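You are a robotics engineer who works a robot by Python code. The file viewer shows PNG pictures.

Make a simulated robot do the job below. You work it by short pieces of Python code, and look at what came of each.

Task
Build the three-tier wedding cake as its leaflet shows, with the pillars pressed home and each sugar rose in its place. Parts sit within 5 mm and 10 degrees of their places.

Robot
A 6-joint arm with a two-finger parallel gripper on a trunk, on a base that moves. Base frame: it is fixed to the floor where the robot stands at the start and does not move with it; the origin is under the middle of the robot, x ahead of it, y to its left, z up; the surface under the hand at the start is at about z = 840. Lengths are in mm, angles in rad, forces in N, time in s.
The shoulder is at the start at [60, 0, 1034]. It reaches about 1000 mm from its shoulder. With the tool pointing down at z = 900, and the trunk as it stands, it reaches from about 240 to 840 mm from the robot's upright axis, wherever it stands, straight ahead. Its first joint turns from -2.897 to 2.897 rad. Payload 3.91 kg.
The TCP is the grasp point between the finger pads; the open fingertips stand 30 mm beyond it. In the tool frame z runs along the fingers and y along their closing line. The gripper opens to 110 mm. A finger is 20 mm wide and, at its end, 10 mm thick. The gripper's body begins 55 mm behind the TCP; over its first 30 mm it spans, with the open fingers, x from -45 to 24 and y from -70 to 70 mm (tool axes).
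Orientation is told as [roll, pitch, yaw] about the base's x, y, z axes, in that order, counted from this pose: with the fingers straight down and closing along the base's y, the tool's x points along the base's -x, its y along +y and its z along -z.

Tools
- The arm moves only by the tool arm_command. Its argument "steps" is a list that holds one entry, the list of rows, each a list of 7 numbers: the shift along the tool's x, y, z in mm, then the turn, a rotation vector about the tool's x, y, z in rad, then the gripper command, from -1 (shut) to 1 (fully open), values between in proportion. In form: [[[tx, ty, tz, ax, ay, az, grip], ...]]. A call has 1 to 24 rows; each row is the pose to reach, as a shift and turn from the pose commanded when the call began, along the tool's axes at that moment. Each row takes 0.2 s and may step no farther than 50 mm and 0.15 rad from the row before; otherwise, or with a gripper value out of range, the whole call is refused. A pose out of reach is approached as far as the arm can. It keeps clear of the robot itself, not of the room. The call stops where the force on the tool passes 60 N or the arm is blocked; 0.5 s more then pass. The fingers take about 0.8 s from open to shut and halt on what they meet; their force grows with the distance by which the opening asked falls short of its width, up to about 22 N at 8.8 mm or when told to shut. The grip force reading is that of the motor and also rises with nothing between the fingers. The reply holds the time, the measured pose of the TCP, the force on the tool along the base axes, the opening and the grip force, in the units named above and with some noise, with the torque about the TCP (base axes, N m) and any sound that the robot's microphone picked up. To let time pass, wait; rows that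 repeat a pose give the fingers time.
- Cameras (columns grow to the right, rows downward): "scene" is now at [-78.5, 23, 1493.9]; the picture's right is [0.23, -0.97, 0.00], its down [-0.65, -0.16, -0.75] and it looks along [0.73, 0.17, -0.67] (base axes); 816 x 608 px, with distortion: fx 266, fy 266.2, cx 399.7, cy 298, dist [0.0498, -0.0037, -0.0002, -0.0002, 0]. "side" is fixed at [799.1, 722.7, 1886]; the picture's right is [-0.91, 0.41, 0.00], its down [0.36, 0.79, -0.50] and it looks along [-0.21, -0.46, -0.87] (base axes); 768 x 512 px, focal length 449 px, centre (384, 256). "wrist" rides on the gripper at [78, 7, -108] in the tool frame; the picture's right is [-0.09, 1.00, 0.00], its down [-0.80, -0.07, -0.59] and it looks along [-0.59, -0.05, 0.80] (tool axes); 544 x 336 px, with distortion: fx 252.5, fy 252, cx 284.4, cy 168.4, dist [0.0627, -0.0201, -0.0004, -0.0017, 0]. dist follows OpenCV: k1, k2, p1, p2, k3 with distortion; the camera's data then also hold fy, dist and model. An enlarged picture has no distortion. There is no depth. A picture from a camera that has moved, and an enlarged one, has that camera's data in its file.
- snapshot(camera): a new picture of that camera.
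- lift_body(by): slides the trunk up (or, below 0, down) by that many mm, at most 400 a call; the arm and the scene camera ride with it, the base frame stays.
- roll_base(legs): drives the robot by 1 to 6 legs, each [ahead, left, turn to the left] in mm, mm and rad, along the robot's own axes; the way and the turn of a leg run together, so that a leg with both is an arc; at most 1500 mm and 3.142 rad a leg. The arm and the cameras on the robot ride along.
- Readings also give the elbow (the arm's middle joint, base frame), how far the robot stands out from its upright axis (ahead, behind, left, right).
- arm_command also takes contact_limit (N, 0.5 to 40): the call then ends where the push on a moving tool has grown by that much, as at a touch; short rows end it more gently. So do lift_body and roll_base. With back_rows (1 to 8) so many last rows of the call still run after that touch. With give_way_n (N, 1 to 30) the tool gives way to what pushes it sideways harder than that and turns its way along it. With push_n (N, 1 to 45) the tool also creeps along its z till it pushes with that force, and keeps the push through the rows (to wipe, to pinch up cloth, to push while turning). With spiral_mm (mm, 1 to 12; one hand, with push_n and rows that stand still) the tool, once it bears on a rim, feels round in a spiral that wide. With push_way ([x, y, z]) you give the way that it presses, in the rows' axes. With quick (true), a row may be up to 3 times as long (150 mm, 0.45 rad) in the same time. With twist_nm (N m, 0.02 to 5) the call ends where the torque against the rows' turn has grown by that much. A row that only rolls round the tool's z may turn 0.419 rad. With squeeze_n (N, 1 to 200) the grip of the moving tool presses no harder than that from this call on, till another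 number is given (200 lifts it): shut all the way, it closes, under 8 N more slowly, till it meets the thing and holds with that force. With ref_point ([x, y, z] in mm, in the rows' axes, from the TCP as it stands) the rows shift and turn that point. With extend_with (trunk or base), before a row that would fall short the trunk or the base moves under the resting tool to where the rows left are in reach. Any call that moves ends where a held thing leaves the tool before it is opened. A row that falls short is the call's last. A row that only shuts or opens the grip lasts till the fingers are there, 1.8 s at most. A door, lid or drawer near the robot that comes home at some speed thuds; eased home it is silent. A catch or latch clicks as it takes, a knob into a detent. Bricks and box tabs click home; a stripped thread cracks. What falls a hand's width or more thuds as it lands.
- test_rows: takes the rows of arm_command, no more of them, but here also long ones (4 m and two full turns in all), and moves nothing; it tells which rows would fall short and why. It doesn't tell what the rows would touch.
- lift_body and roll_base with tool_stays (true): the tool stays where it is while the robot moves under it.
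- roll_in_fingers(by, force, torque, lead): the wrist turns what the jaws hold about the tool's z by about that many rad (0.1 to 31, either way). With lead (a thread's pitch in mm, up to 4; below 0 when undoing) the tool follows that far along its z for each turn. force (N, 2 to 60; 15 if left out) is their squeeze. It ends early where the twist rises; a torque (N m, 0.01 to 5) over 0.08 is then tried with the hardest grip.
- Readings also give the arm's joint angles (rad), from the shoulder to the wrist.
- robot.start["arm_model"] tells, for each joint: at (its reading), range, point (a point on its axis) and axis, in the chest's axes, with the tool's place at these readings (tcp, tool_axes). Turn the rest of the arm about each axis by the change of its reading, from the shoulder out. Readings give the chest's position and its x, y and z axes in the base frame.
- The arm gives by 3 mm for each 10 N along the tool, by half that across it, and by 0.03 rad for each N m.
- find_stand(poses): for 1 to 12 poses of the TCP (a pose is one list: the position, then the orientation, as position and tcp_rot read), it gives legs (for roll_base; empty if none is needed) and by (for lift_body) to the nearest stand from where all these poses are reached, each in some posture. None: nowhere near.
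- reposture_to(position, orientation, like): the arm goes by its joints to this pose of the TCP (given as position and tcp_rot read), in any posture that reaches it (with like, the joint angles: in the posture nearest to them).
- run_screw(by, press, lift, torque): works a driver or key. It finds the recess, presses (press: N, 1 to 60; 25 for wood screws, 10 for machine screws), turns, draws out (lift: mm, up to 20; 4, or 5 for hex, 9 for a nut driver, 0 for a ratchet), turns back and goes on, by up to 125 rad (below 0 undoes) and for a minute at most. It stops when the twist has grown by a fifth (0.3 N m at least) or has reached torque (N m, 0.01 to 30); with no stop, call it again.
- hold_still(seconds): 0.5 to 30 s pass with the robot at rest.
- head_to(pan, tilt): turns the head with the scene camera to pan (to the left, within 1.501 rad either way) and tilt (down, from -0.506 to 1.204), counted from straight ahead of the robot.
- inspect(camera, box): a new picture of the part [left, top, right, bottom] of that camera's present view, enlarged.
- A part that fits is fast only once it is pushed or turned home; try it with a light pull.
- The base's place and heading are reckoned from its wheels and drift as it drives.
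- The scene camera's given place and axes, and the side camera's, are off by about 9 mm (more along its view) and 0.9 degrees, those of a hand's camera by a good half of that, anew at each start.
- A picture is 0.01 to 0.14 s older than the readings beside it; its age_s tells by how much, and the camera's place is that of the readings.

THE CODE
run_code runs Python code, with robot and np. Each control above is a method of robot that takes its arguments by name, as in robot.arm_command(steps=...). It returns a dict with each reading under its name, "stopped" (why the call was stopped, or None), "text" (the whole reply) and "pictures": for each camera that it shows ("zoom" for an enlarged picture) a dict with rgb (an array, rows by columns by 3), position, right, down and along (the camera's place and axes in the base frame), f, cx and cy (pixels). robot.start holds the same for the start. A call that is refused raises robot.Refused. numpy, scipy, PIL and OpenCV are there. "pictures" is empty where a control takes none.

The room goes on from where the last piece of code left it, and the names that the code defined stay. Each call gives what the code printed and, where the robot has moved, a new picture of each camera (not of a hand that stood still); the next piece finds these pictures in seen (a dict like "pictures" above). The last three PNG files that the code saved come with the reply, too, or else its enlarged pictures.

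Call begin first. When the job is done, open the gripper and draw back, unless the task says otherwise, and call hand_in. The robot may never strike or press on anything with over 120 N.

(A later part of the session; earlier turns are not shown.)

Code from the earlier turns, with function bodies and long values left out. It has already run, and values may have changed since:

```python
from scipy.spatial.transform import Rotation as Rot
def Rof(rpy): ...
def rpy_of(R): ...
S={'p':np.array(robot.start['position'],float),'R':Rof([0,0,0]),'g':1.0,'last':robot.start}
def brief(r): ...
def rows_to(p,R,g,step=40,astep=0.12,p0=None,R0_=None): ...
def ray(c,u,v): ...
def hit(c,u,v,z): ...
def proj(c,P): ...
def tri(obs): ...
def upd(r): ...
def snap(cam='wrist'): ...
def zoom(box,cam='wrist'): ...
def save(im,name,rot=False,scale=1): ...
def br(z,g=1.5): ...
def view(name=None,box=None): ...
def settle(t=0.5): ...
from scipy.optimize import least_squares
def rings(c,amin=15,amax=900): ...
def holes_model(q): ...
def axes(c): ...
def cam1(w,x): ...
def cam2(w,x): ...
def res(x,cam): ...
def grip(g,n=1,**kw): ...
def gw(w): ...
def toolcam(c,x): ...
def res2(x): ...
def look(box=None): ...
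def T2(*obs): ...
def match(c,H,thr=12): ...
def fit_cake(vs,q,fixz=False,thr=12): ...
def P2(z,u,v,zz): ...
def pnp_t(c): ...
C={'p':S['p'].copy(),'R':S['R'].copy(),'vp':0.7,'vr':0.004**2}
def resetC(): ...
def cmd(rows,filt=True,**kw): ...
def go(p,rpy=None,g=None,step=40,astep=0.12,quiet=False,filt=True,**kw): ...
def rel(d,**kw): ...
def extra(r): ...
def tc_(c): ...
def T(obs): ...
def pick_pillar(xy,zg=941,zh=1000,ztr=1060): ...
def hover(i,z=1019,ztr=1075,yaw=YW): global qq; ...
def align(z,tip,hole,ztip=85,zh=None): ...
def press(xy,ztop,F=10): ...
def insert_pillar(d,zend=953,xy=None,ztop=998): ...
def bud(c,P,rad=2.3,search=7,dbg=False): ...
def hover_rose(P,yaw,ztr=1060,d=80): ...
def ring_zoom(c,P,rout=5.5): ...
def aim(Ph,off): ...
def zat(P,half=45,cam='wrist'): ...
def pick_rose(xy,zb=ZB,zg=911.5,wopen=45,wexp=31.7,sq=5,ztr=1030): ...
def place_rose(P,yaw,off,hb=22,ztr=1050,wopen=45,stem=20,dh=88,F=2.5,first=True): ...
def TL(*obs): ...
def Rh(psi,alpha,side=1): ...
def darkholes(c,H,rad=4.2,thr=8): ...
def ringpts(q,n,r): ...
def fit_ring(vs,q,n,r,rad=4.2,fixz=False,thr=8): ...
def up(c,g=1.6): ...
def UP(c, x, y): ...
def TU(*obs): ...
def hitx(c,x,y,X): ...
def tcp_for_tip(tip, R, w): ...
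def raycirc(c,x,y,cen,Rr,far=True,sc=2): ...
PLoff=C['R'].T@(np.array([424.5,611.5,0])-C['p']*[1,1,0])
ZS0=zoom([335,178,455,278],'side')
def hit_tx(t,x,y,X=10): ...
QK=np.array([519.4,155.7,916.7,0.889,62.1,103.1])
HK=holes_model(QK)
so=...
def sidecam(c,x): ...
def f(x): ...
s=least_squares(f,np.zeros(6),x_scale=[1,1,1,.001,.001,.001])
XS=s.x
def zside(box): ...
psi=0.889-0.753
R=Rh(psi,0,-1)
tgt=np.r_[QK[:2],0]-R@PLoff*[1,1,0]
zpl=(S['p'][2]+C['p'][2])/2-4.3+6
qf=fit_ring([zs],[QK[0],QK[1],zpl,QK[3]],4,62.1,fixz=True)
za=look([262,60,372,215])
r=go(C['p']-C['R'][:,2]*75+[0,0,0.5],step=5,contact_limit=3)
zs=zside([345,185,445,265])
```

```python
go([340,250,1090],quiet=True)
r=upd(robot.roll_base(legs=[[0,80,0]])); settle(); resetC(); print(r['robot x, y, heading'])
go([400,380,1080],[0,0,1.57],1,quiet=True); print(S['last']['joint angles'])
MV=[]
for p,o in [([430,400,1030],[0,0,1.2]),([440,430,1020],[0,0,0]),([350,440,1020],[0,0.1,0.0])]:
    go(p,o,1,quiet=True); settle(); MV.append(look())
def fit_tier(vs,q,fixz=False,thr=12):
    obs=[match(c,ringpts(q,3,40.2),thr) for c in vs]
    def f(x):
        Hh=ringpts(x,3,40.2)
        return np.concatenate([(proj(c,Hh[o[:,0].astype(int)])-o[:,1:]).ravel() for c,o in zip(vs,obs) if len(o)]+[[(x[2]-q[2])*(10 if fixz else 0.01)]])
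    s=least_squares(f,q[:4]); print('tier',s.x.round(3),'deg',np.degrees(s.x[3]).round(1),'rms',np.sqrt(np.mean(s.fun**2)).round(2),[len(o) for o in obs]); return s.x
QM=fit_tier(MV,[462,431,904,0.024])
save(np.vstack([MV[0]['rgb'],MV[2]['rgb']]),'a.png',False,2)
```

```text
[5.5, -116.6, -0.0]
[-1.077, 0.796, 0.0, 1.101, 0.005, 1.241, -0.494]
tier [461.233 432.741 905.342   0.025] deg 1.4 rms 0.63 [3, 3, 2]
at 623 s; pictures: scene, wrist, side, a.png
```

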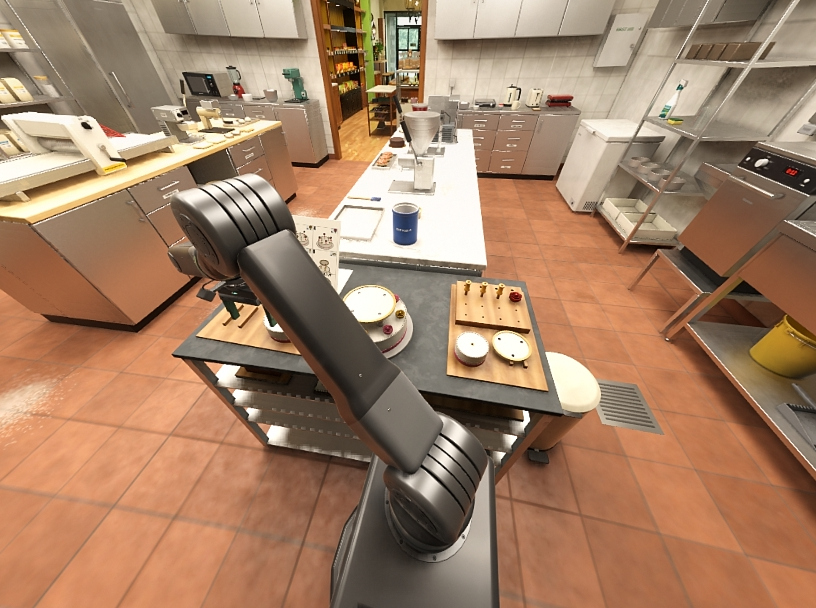

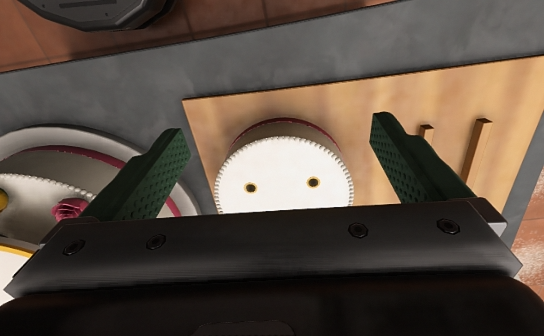

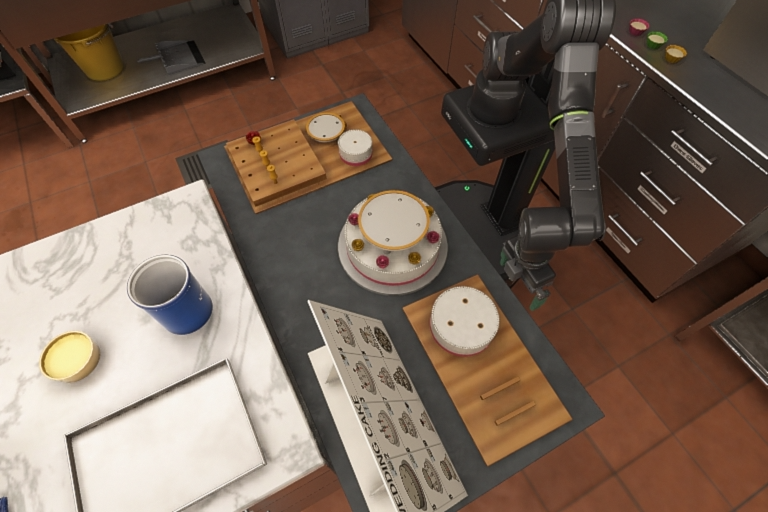

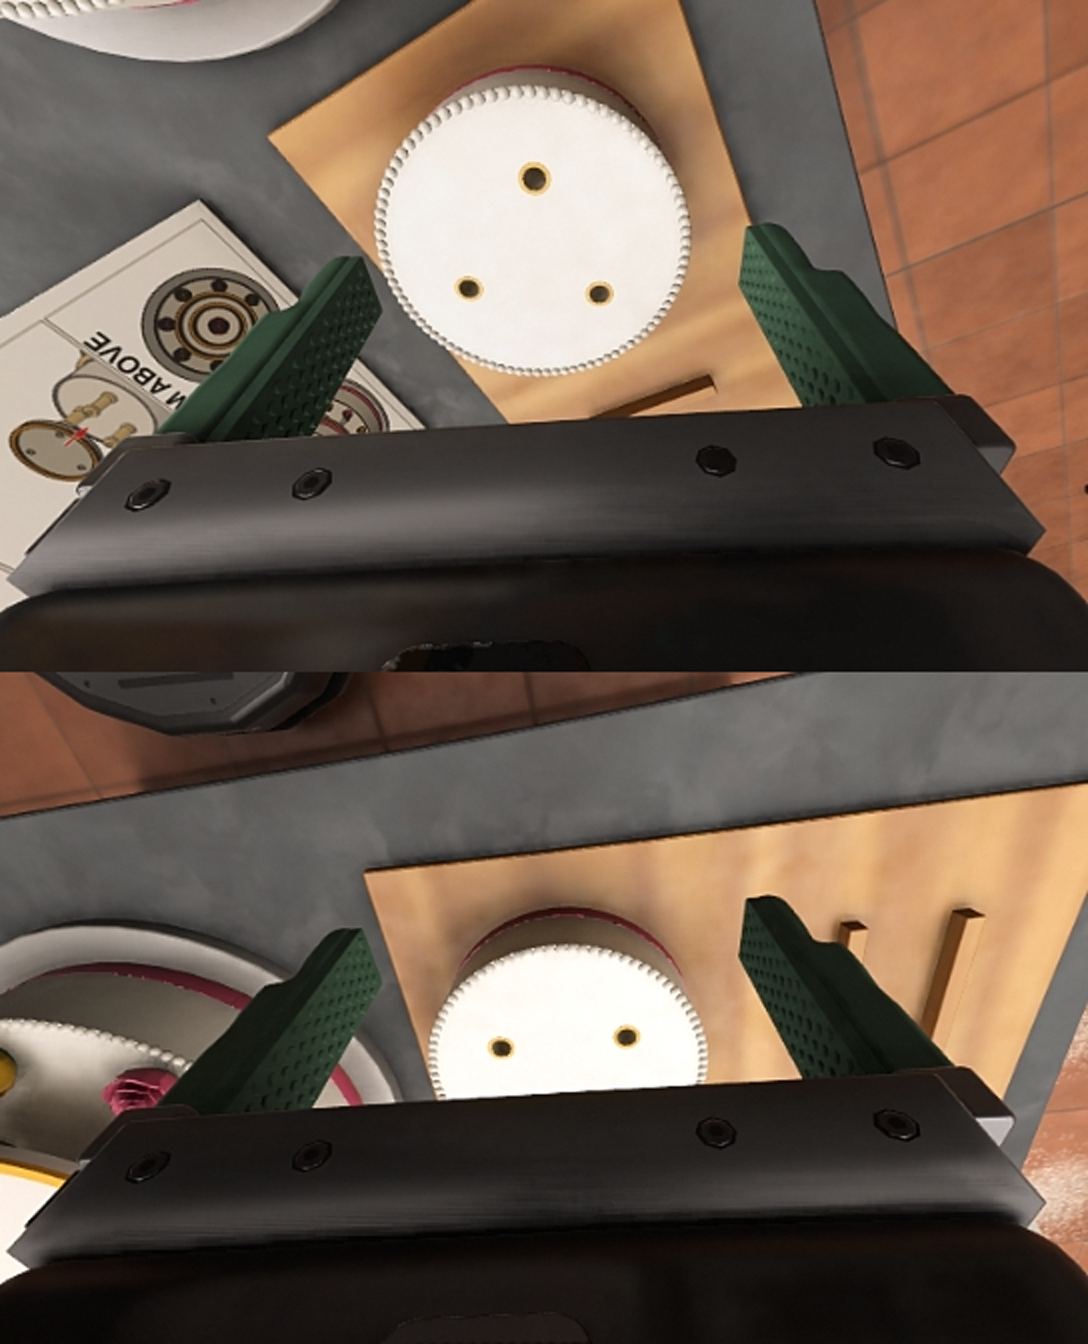

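```python
print('table edge',[P2(MV[2],u,v-672,840).round(1) for u,v in [(0,818),(400,741),(780,674)]],[P2(MV[0],u,v,840).round(1) for u,v in [(814,0),(890,320)]])
print('board edge',[P2(MV[2],u,v-672,848).round(1) for u,v in [(366,873),(700,833),(1080,787)]],[P2(MV[0],u,v,848).round(1) for u,v in [(681,0),(750,220)]])
print('front bottom',P2(MV[2],568,907-672,848))
y0=QM[1]
go([555,y0,1000],[0,0,0.0],gw(80),quiet=True)
r=go([555,y0,884],step=20,contact_limit=3); assert not r['stopped']
r=go([525,y0,884],step=2,contact_limit=8); print(extra(r))
for i in range(2):
    r=rel([-25,0,0],step=3,contact_limit=8); settle(); 
w=look(); print(S['p'])
QM1=fit_tier([w],[S['p'][0]-76,y0,905,0.025],fixz=True)
```

```text
table edge [array([314.3, 139.2, 840. ]), array([293.2, 362.1, 840. ]), array([282.1, 550. , 840. ])] [array([294. , 400.3, 840. ]), array([279.9, 613.8, 840. ])]
board edge [array([355.3, 327.9, 848. ]), array([349.1, 514.5, 848. ]), array([345.6, 700.9, 848. ])] [array([351.9, 370.7, 848. ]), array([349. , 492.9, 848. ])]
front bottom [384.0385 439.6536 848.    ]
t 629.6 pos [555.3, 432.3, 882.1] rot [0.001, 0.002, 0.0] F [-0.3, -0.3, -0.4] T [0.0, 0.0, -0.03] w 79.9 gf 0.0 stop None
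t 633.2 pos [526.8, 433.5, 883.0] rot [0.002, 0.0, 0.001] F [4.1, -0.2, 1.0] T [-0.04, -0.02, 0.01] w 80.3 gf 0.4 stop None
[]
t 635.4 pos [500.6, 432.8, 885.0] rot [0.002, 0.0, 0.001] F [3.7, -1.3, 1.7] T [-0.02, 0.02, -0.02] w 80.3 gf 0.4 stop None
t 638.1 pos [475.2, 434.4, 883.5] rot [0.002, 0.0, 0.001] F [4.1, 0.2, 0.3] T [-0.05, -0.06, 0.0] w 80.3 gf 0.8 stop None
[475.2 434.4 883.5]
tier [399.2   432.741 905.      0.025] deg 1.4 rms 0.0 [0]
at 639 s; pictures: scene, wrist, side
```

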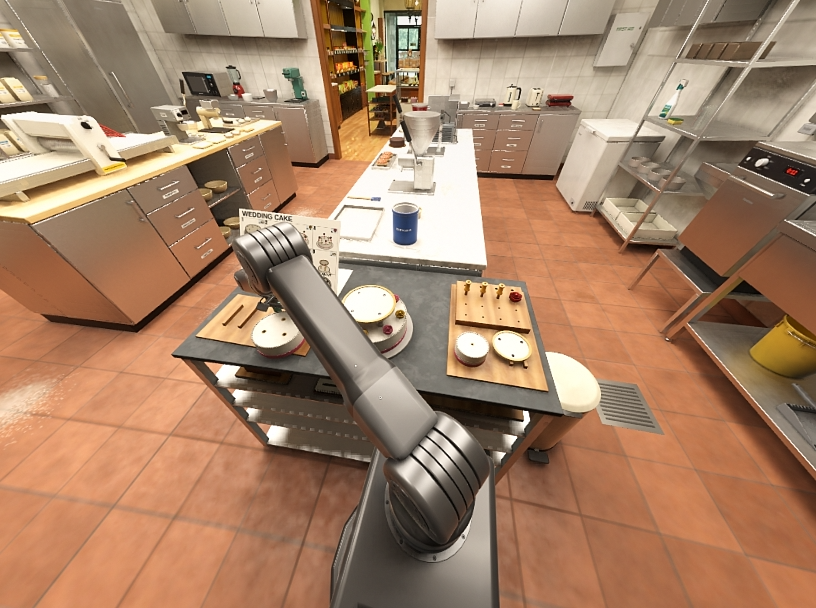

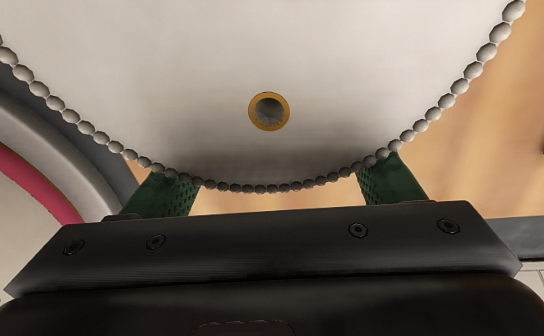

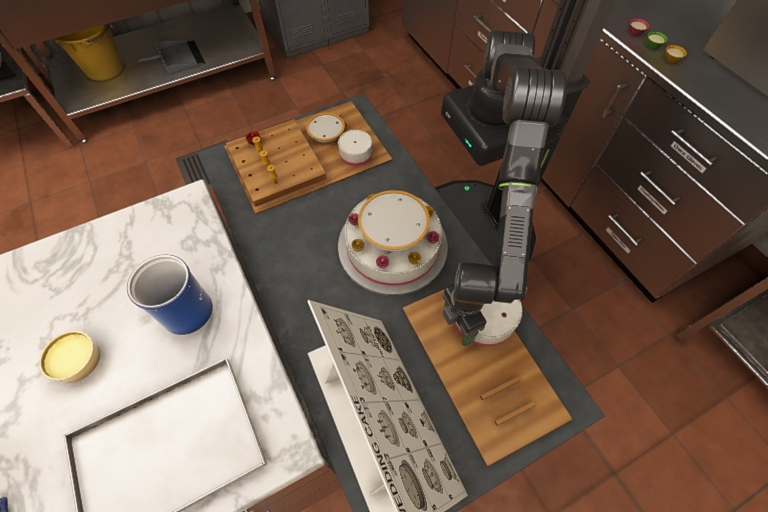

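```python
print('hole',hit(w,268.5,111,905),S['p'])
Ph=hit(w,268.5,111,905); gap=S['p'][0]-(Ph[0]-40.2); print('gap',gap)
r=go([362+gap,y0,884],step=3,contact_limit=8)
r=go([341+gap,y0,884],step=1,contact_limit=8); settle()
r=rel([12,0,0],step=2); 
go([C['p'][0],y0,1000],step=20,quiet=True)
go([330,y0,1020],[0,0,0],1,quiet=True); settle(); w0=look()
go([340,y0,1020],[0,0,1.57],1,quiet=True); settle(); w1=look()
save(np.vstack([w0['rgb'],w1['rgb']]),'a.png',False,2)
```

```text
hole [437.2611 436.8646 905.    ] [475.2 434.4 883.5]
gap 78.13887269613434
t 641.4 pos [440.5, 432.2, 883.2] rot [0.002, 0.0, 0.001] F [3.4, 0.2, 0.0] T [0.0, -0.04, -0.04] w 80.2 gf 0.6 stop None
t 645.9 pos [419.8, 432.1, 884.5] rot [0.002, -0.002, 0.002] F [3.0, 0.2, 1.4] T [0.01, -0.08, 0.02] w 80.1 gf 0.7 stop None
t 648.0 pos [431.1, 432.3, 884.4] rot [0.002, 0.002, 0.001] F [0.8, 0.7, 0.1] T [-0.02, -0.01, 0.02] w 79.9 gf 0.1 stop None
at 655 s; pictures: scene, wrist, side, a.png
```

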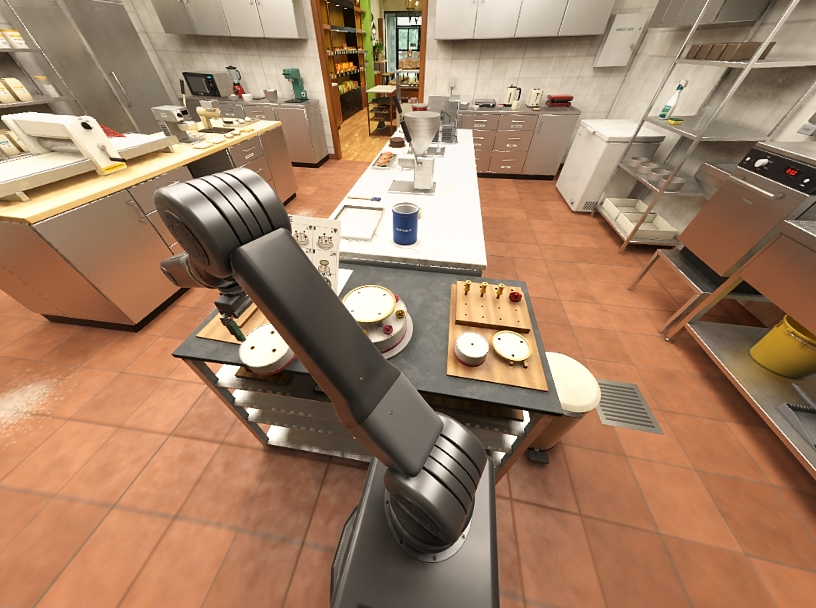

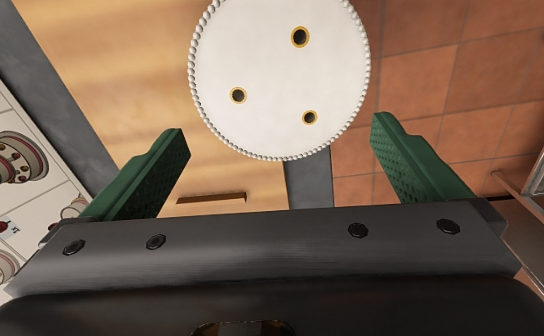

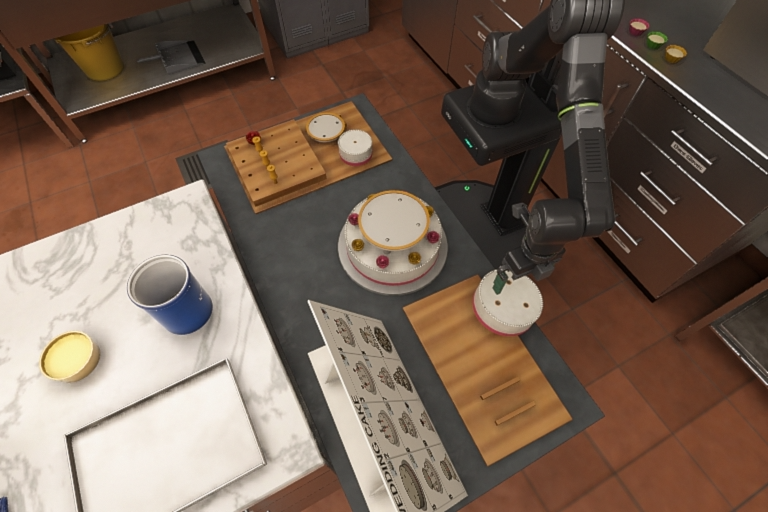

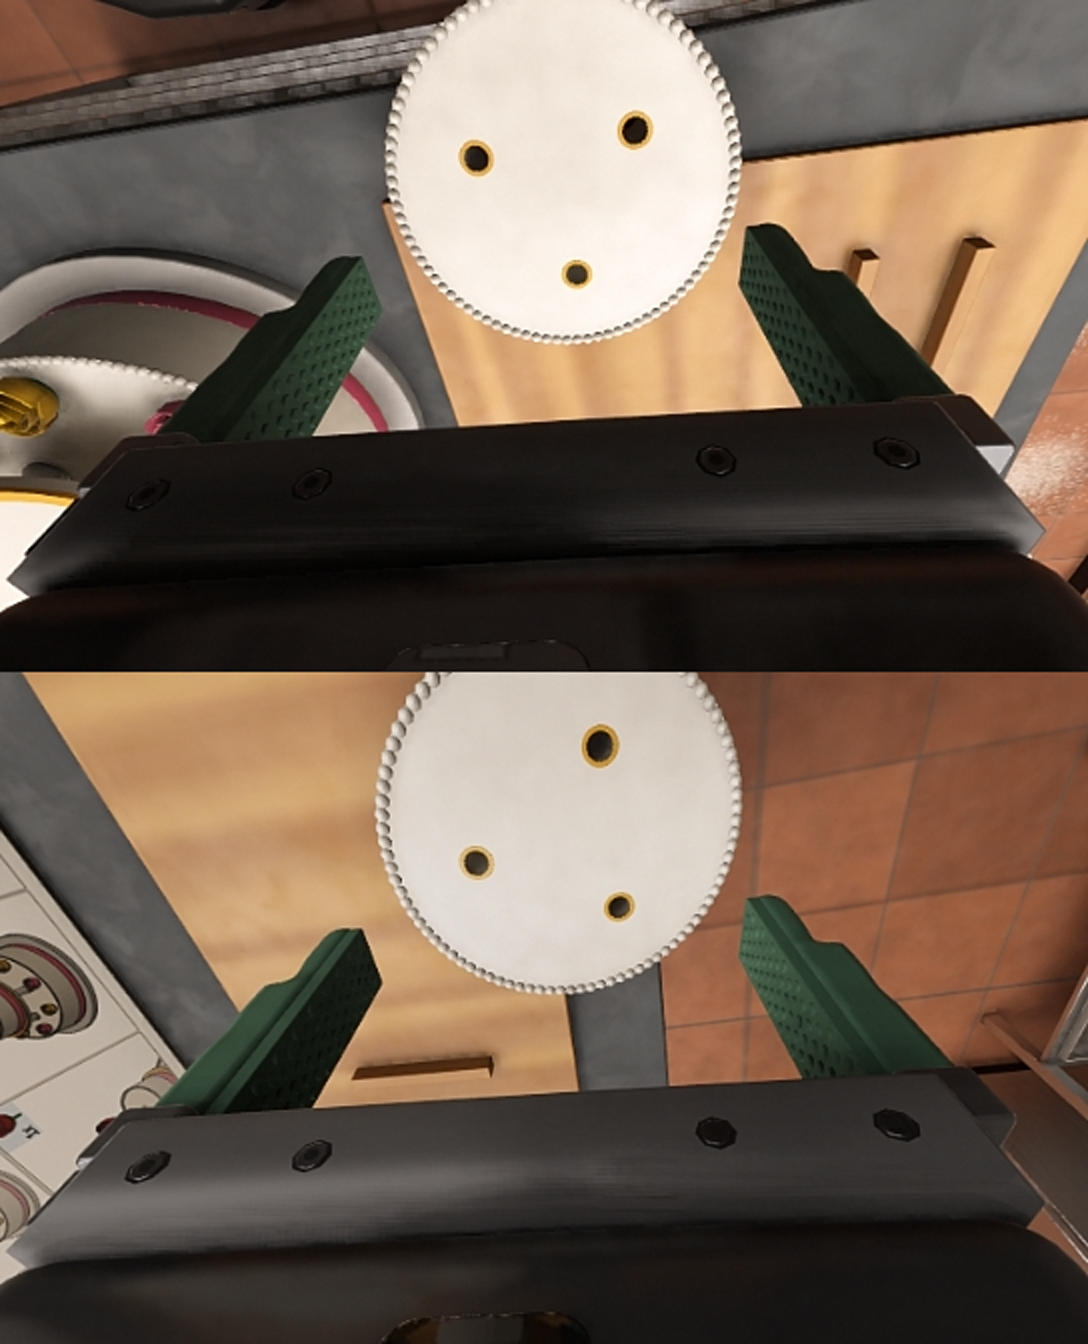

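```python
hs=[T([(w0,577,273),(w1,477,862-672)]),T([(w0,635,130),(w1,619,906-672)]),T([(w0,476,157),(w1,601,745-672)])]
for h in hs: print(h[0].round(1),h[1])
hp=np.array([h[0] for h in hs]); tcn=hp.mean(0); nrm=np.cross(hp[1]-hp[0],hp[2]-hp[0]); nrm/=np.linalg.norm(nrm)
print('top centre',tcn,'normal',nrm,'tilt',np.degrees(np.arccos(nrm[2])),'ang',np.degrees(np.arctan2(*(hp[0]-tcn)[1::-1])))
bc=tcn-56*nrm; fwd=np.array([1,0,0.])-nrm[0]*nrm; fwd/=np.linalg.norm(fwd); print('bottom centre',bc,'front bottom',bc-77*fwd)
print('table edge',P2(w0,200,120,840),P2(w0,800,18,840),P2(w1,664,1000-672,840))
R=Rh(0.03,-0.12,-1)
print(robot.test_rows(steps=[rows_to([250,433,1000],Rh(0,0,-1),1,4000,7,C['p'],C['R'])+rows_to([200,433,870],R,1,4000,7,C['p'],C['R'])+rows_to([255,433,865],R,1,4000,7,C['p'],C['R'])+rows_to([255,433,1060],Rh(0,0,-1),1,4000,7,C['p'],C['R'])+rows_to([400,143,1060],Rh(0.1,0,-1),1,4000,7,C['p'],C['R'])+rows_to([400,143,1000],Rh(0.1,0,-1),1,4000,7,C['p'],C['R'])+rows_to([360,139,1000],Rh(0.1,0,-1),1,4000,7,C['p'],C['R'])])['text'])
```

```text
[376.  435.8 907.2] [0.02, 0.02]
[313.9 465.4 900.2] [0.0, 0.0]
[319.1 396.2 900.4] [0.07, 0.07]
top centre [336.3357 432.4595 902.6058] normal [-0.1155 -0.006   0.9933] tilt 6.644179810485899 ang 4.857470041043856
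bottom centre [342.8062 432.7977 846.9819] front bottom [266.322  432.8518 838.0851]
table edge [307.6836 244.7265 840.    ] [287.5129 548.3745 840.    ] [281.4511 566.6156 840.    ]
every row is in reach
at 655 s; pictures: scene, wrist, side
```

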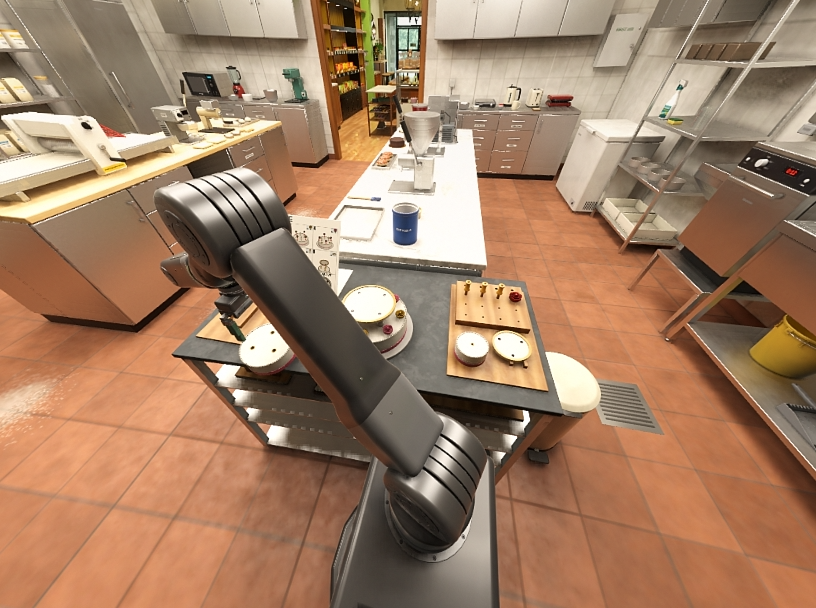

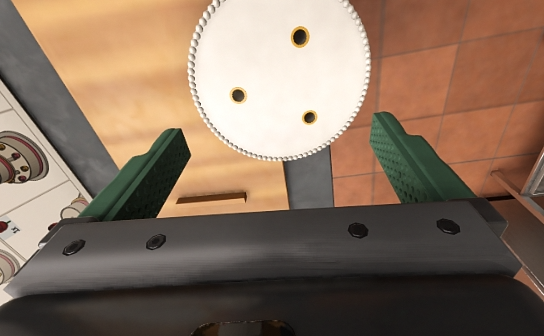

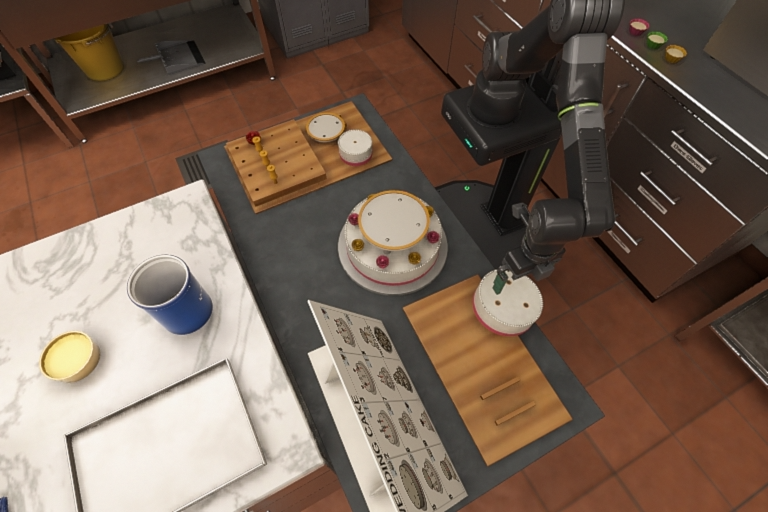

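```python
psi=0.055; R=Rh(psi,-0.118,-1); zt=R[:,2]
mid=(tcn+bc)/2
tg=mid-zt*(77-21+30); print(tg)
go([250,433,1020],Rh(0,0,-1),gw(78),quiet=True)
go(tg-zt*55+[0,0,100],R,quiet=True)
go(tg-zt*55,step=25,quiet=True)
r=go(tg-zt*32,step=8,contact_limit=3); settle()
za=look([180,50,400,190]); save(up(za,1.6),'a.png',False,2)
zs=zoom([465,235,585,345],'side'); save(zs,'b.png')
```

```text
[254.2981 427.9339 864.6694]
t 662.3 pos [222.4, 426.3, 861.9] rot [-1.686, 0.005, 1.624] F [-0.5, -0.1, -0.3] T [-0.01, -0.04, 0.01] w 77.6 gf 0.0 stop None
at 663 s; pictures: scene, wrist, side, a.png, b.png
```

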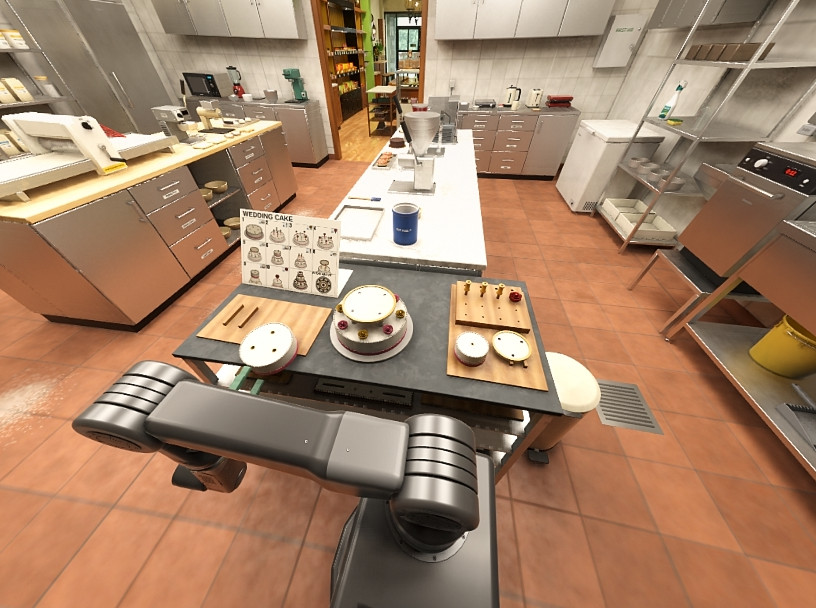

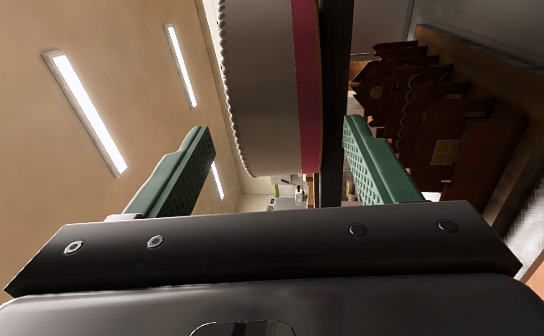

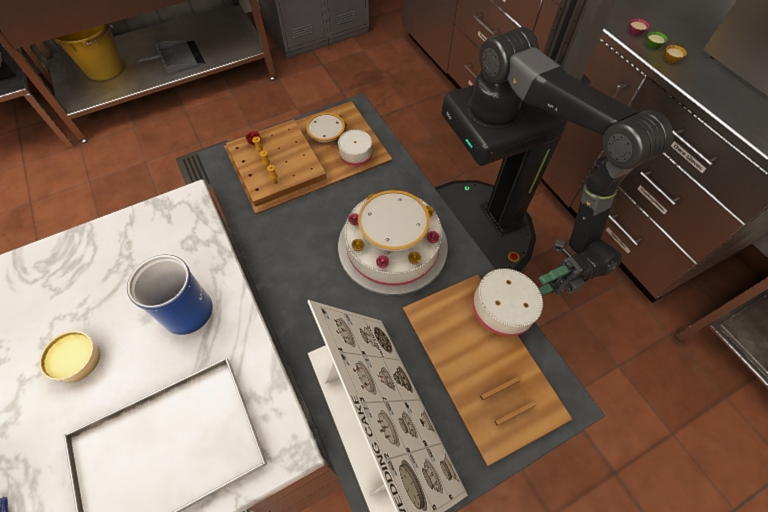

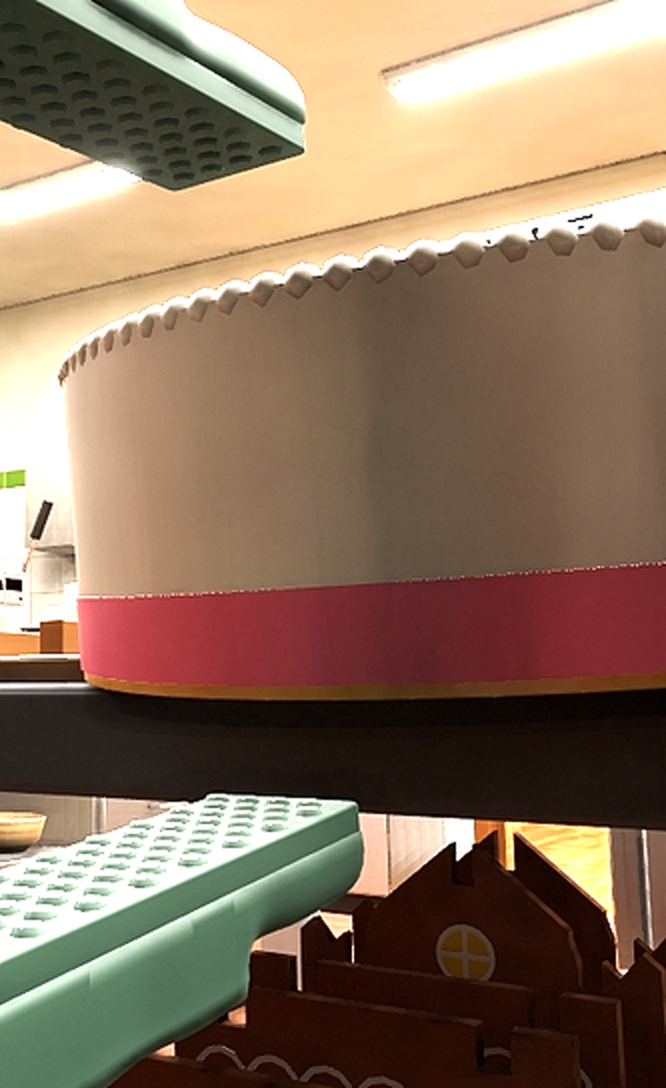

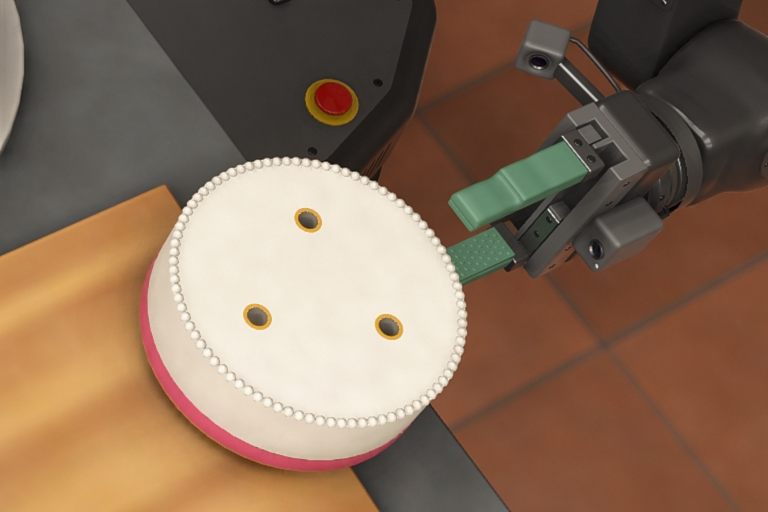

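```python
t=tc_(za); cen=S['R'].T@(mid-S['p']); print('centre in tool',cen)
def cyl_tool(t,x,y,cen,Rr=77):
    o,d=ray(t,*UP(t,x,y)); a=d[0]**2+d[2]**2; b=2*((o[0]-cen[0])*d[0]+(o[2]-cen[2])*d[2]); cc=(o[0]-cen[0])**2+(o[2]-cen[2])**2-Rr**2
    s_=(-b-np.sqrt(b*b-4*a*cc))/(2*a); return (o+s_*d).round(1)
print('bottom',[cyl_tool(t,x,y,cen) for x,y in [(200,698),(330,700),(500,696),(650,688)]])
print('top',[cyl_tool(t,x,y,cen) for x,y in [(214,299),(320,274),(490,246),(630,233)]])
r=go(tg,step=2,contact_limit=3); settle()
za=look([180,50,400,190]); save(up(za,1.6),'a.png',False,2)
zs=zoom([465,235,585,345],'side'); save(zs,'b.png')
```

```text
centre in tool [ -0.0189   0.6912 118.1453]
bottom [array([-20.7,  29.1,  44. ]), array([ 1.4, 29. , 41.2]), array([22.9, 28.9, 44.6]), array([38.8, 28.8, 51.7])]
top [array([-12.3, -27.8,  42.1]), array([  4.7, -27.7,  41.3]), array([ 26.1, -27.5,  45.7]), array([ 41.1, -27.1,  53.1])]
t 666.7 pos [253.8, 427.8, 864.9] rot [-1.686, 0.005, 1.624] F [-1.1, 0.8, -0.1] T [0.0, 0.0, -0.02] w 77.6 gf 0.0 stop None
at 667 s; pictures: scene, wrist, side, a.png, b.png
```

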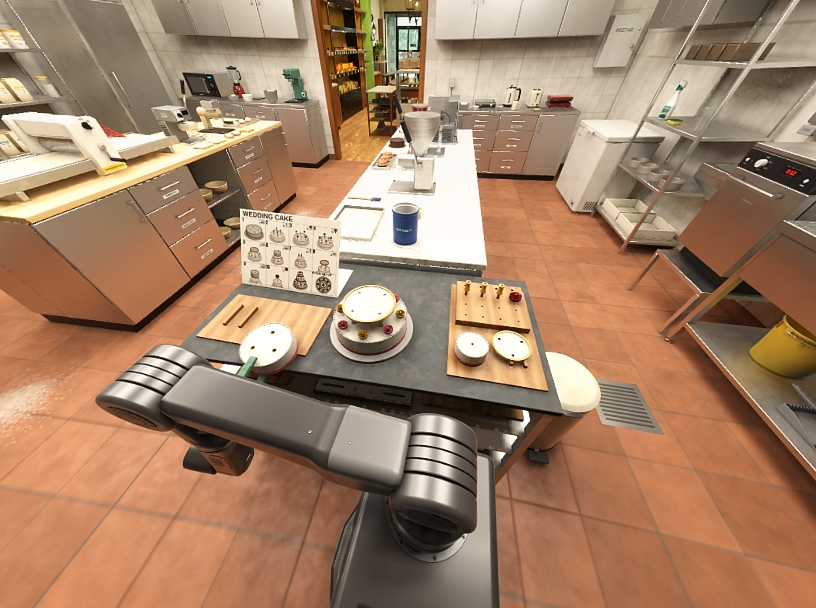

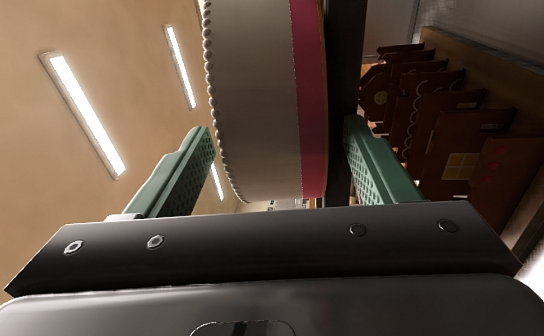

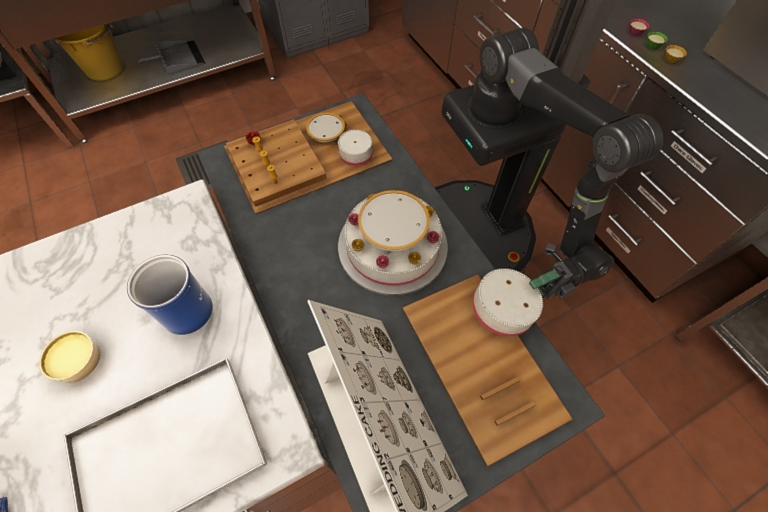

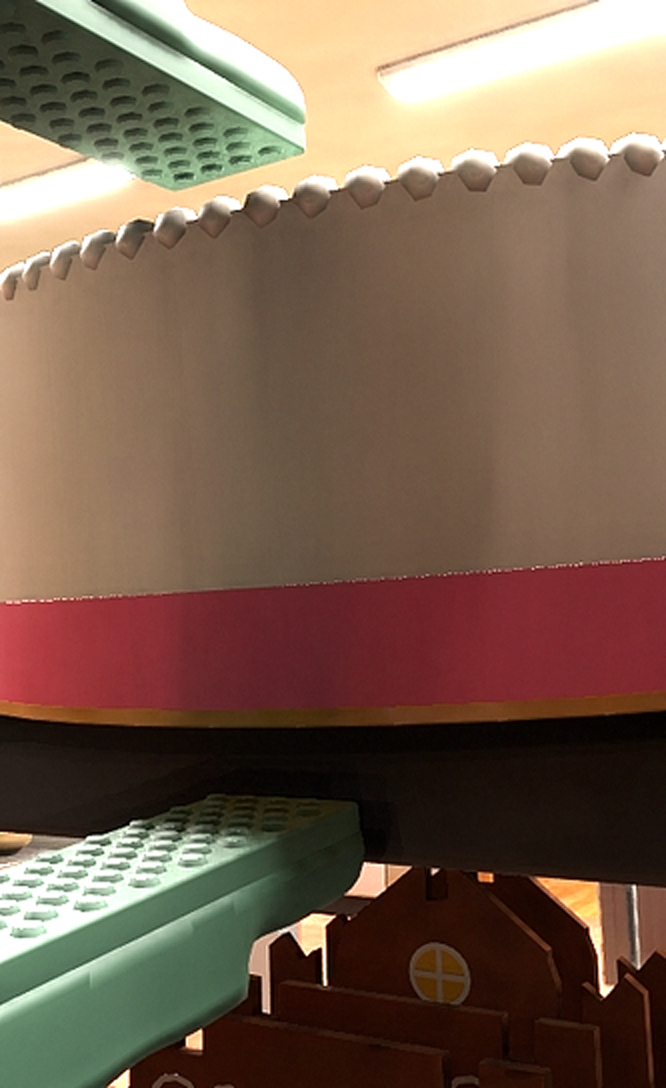

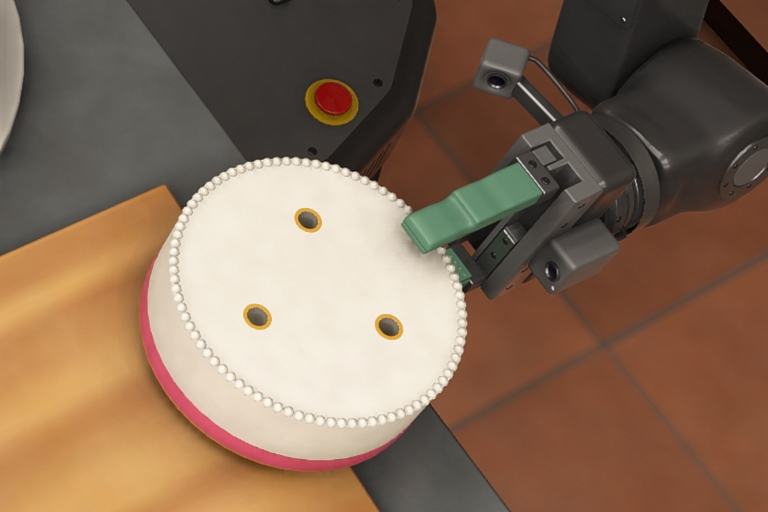

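```python
grip(gw(66))
r=go(C['p']+zt*4+[0,0,-0.5],step=0.7,contact_limit=2.5); 
if r['stopped']: go(C['p']-zt*1.0,quiet=True)
settle(); pg=S['p'].copy(); cenT=C['R'].T@(mid-(C['p']+S['p'])/2); print(cenT)
r=grip(-1,squeeze_n=200); r=settle(1); brief(r); print(extra(r))
z0=look([180,50,400,190])
r=rel([-1,0,5],step=1); r=settle(1); print(extra(r))
r=rel([0,0,8],step=1); r=settle(2); brief(r); print(extra(r))
za=look([180,50,400,190]); save(np.hstack([up(z0,1.6),up(za,1.6)]),'a.png',False,1.5)
```

```text
t 669.7 pos [257.8, 427.4, 865.1] rot [-1.686, 0.005, 1.624] F [0.3, -0.1, -0.4] T [-0.01, -0.01, -0.01] w 66.0 gf 0.0 stop stopped in row 6: the force on the tool changed by as much as was asked; the commanded pose now lies on the row's line, as far along as the tool got
["stopped in row 6: the force on the tool changed by as much as was asked; the commanded pose now lies on the row's line, as far along as the tool got"]
[-0.7465 -0.2854 82.8074]
t 672.4 pos [257.4, 427.4, 864.6] rot [-1.693, 0.002, 1.626] F [-0.2, 0.8, 0.4] T [0.03, -0.16, 0.0] w 56.0 gf 22.5 stop None
['mean force: [0.02, 0.16, 0.61]']
t 673.8 pos [254.4, 427.6, 867.6] rot [-1.671, 0.005, 1.625] F [-0.1, -1.3, -6.6] T [-0.05, 0.58, 0.01] w 55.8 gf 21.7 stop None
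['mean force: [0.12, -0.05, -6.97]']
t 677.2 pos [254.6, 427.7, 876.9] rot [-1.688, 0.0, 1.625] F [0.6, 0.6, -6.6] T [-0.05, 0.56, -0.01] w 55.8 gf 22.3 stop None
t 679.2 pos [254.6, 427.7, 876.8] rot [-1.688, 0.0, 1.625] F [-0.8, -0.4, -7.1] T [-0.04, 0.58, 0.0] w 55.8 gf 22.4 stop None
['mean force: [-0.03, 0.0, -6.92]']
at 679 s; pictures: scene, wrist, side, a.png
```

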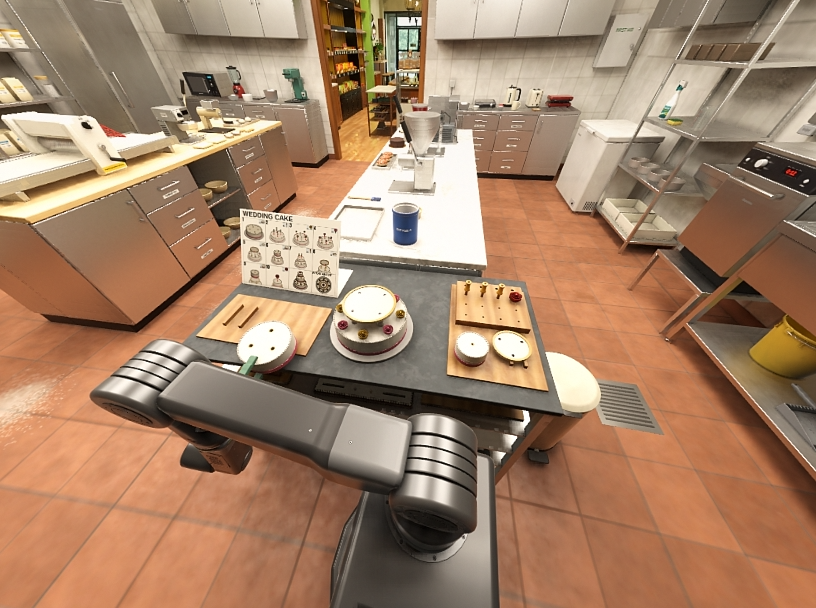

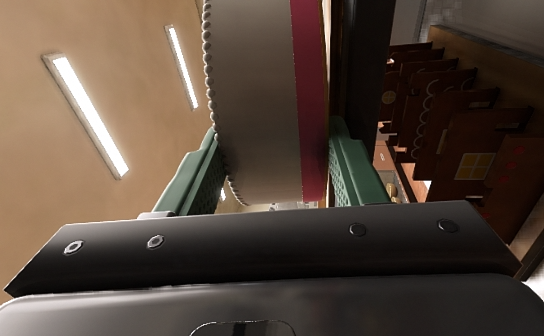

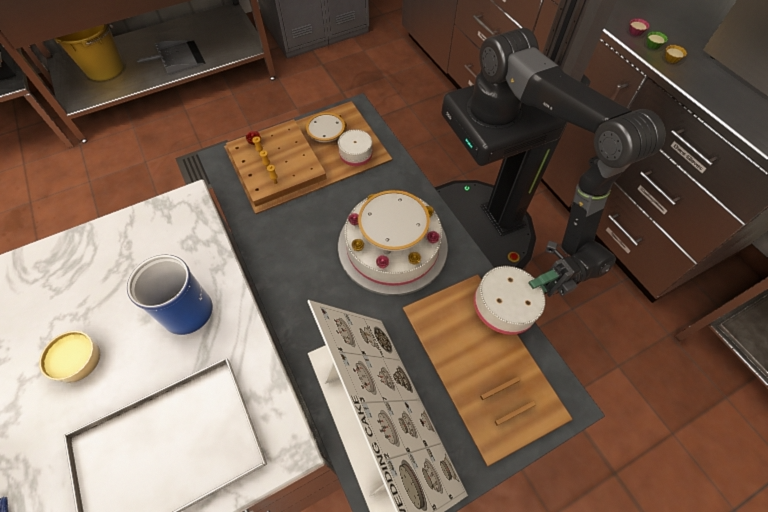

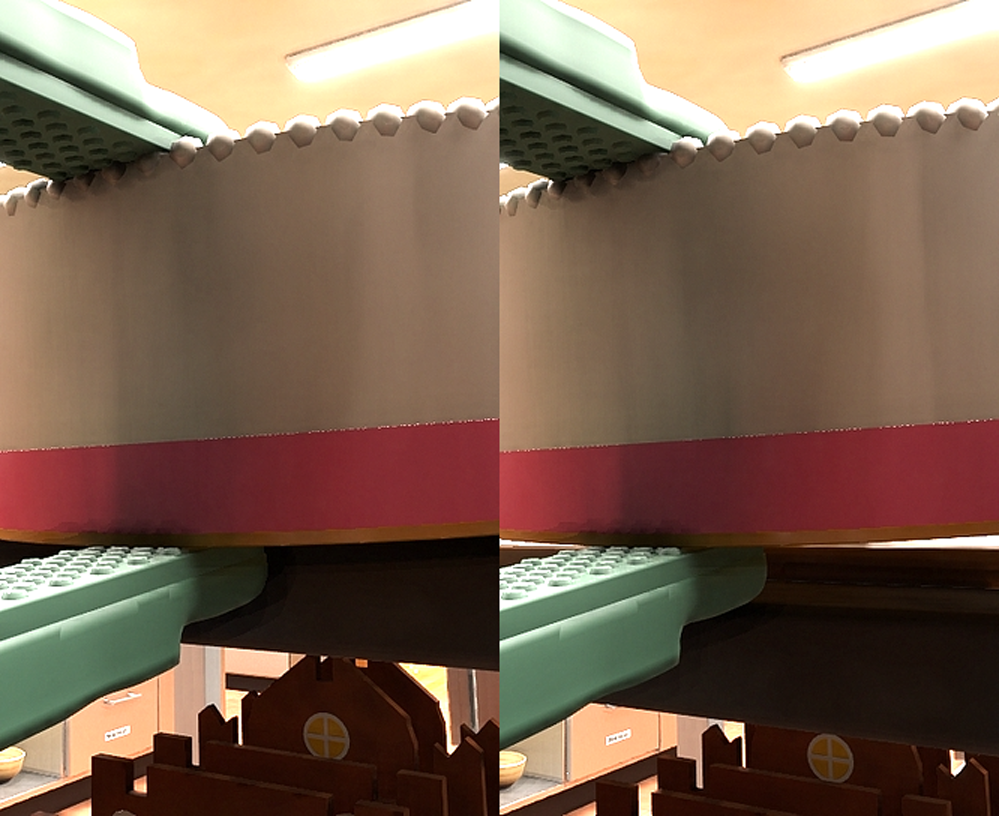

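```python
go(C['p']+[0,0,70],step=6,quiet=True)
go([275,430,960],Rh(0.055,-0.01,-1),step=6,astep=0.02); r=settle(4); print(extra(r))
zb=look([180,50,400,190]); save(np.hstack([up(za,1.6),up(zb,1.6)]),'a.png',False,1.5)
```

```text
t 683.8 pos [274.1, 429.7, 960.7] rot [-1.588, 0.002, 1.625] F [-0.1, 0.5, -7.4] T [-0.02, 0.57, -0.02] w 55.8 gf 21.5 stop None
['mean force: [-0.06, 0.12, -6.89]']
at 688 s; pictures: scene, wrist, side, a.png
```

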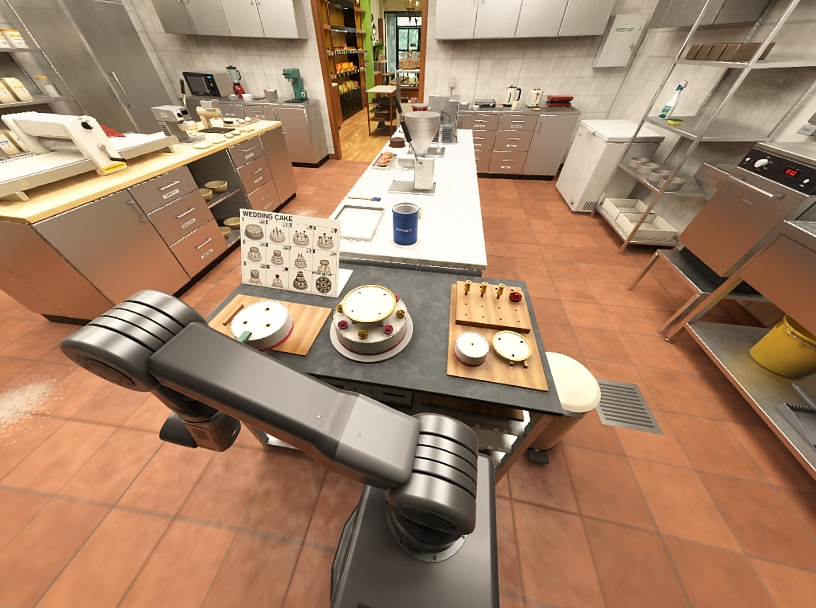

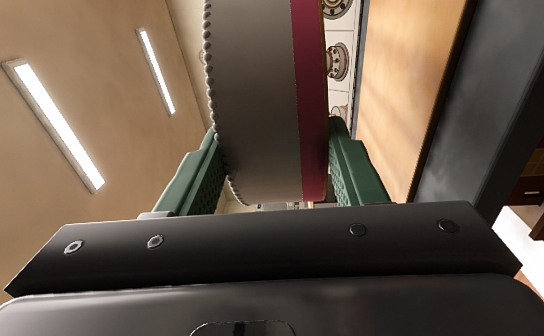

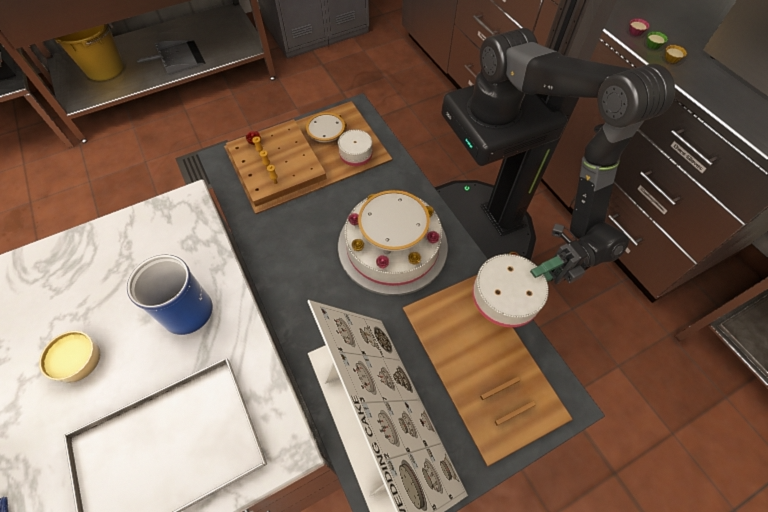

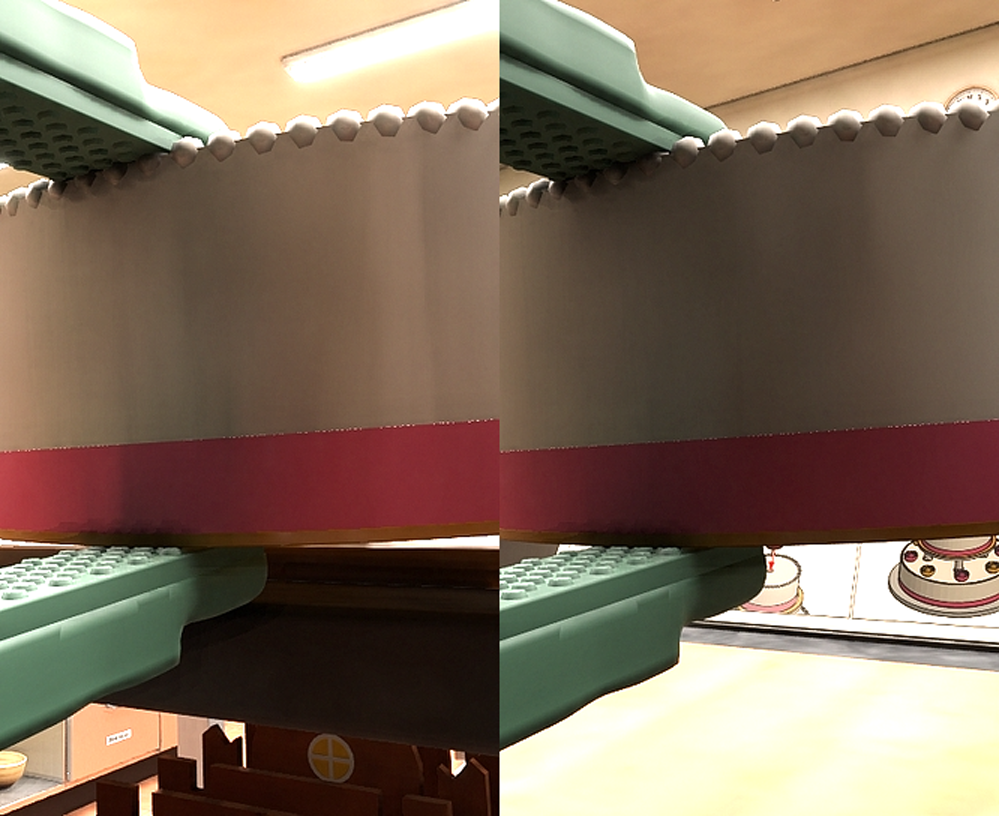

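```python
R=Rh(0.073,0.0,-1)
go([330,420,1035],R,step=10,astep=0.02,quiet=True)
go([385,146,1035],R,step=14,quiet=True); settle()
go([396,146.2,1020],R,step=4,contact_limit=3); settle()
za=look([300,20,420,200]); save(up(za,1.8),'a.png',False,2)
zs=zside([350,160,470,260]); save(zs,'b.png')
print(S['p'],C['p'],S['last']['joint angles'])
```

```text
t 696.9 pos [395.6, 146.9, 1018.9] rot [-1.57, -0.005, 1.646] F [-0.3, -0.2, -6.4] T [-0.06, 0.56, 0.03] w 55.8 gf 22.2 stop None
[ 395.5  146.8 1019. ] [ 395.855   146.4537 1019.6014] [-0.937, 1.04, 0.0, 2.299, -2.265, 1.696, 1.724]
at 697 s; pictures: scene, wrist, side, a.png, b.png
```

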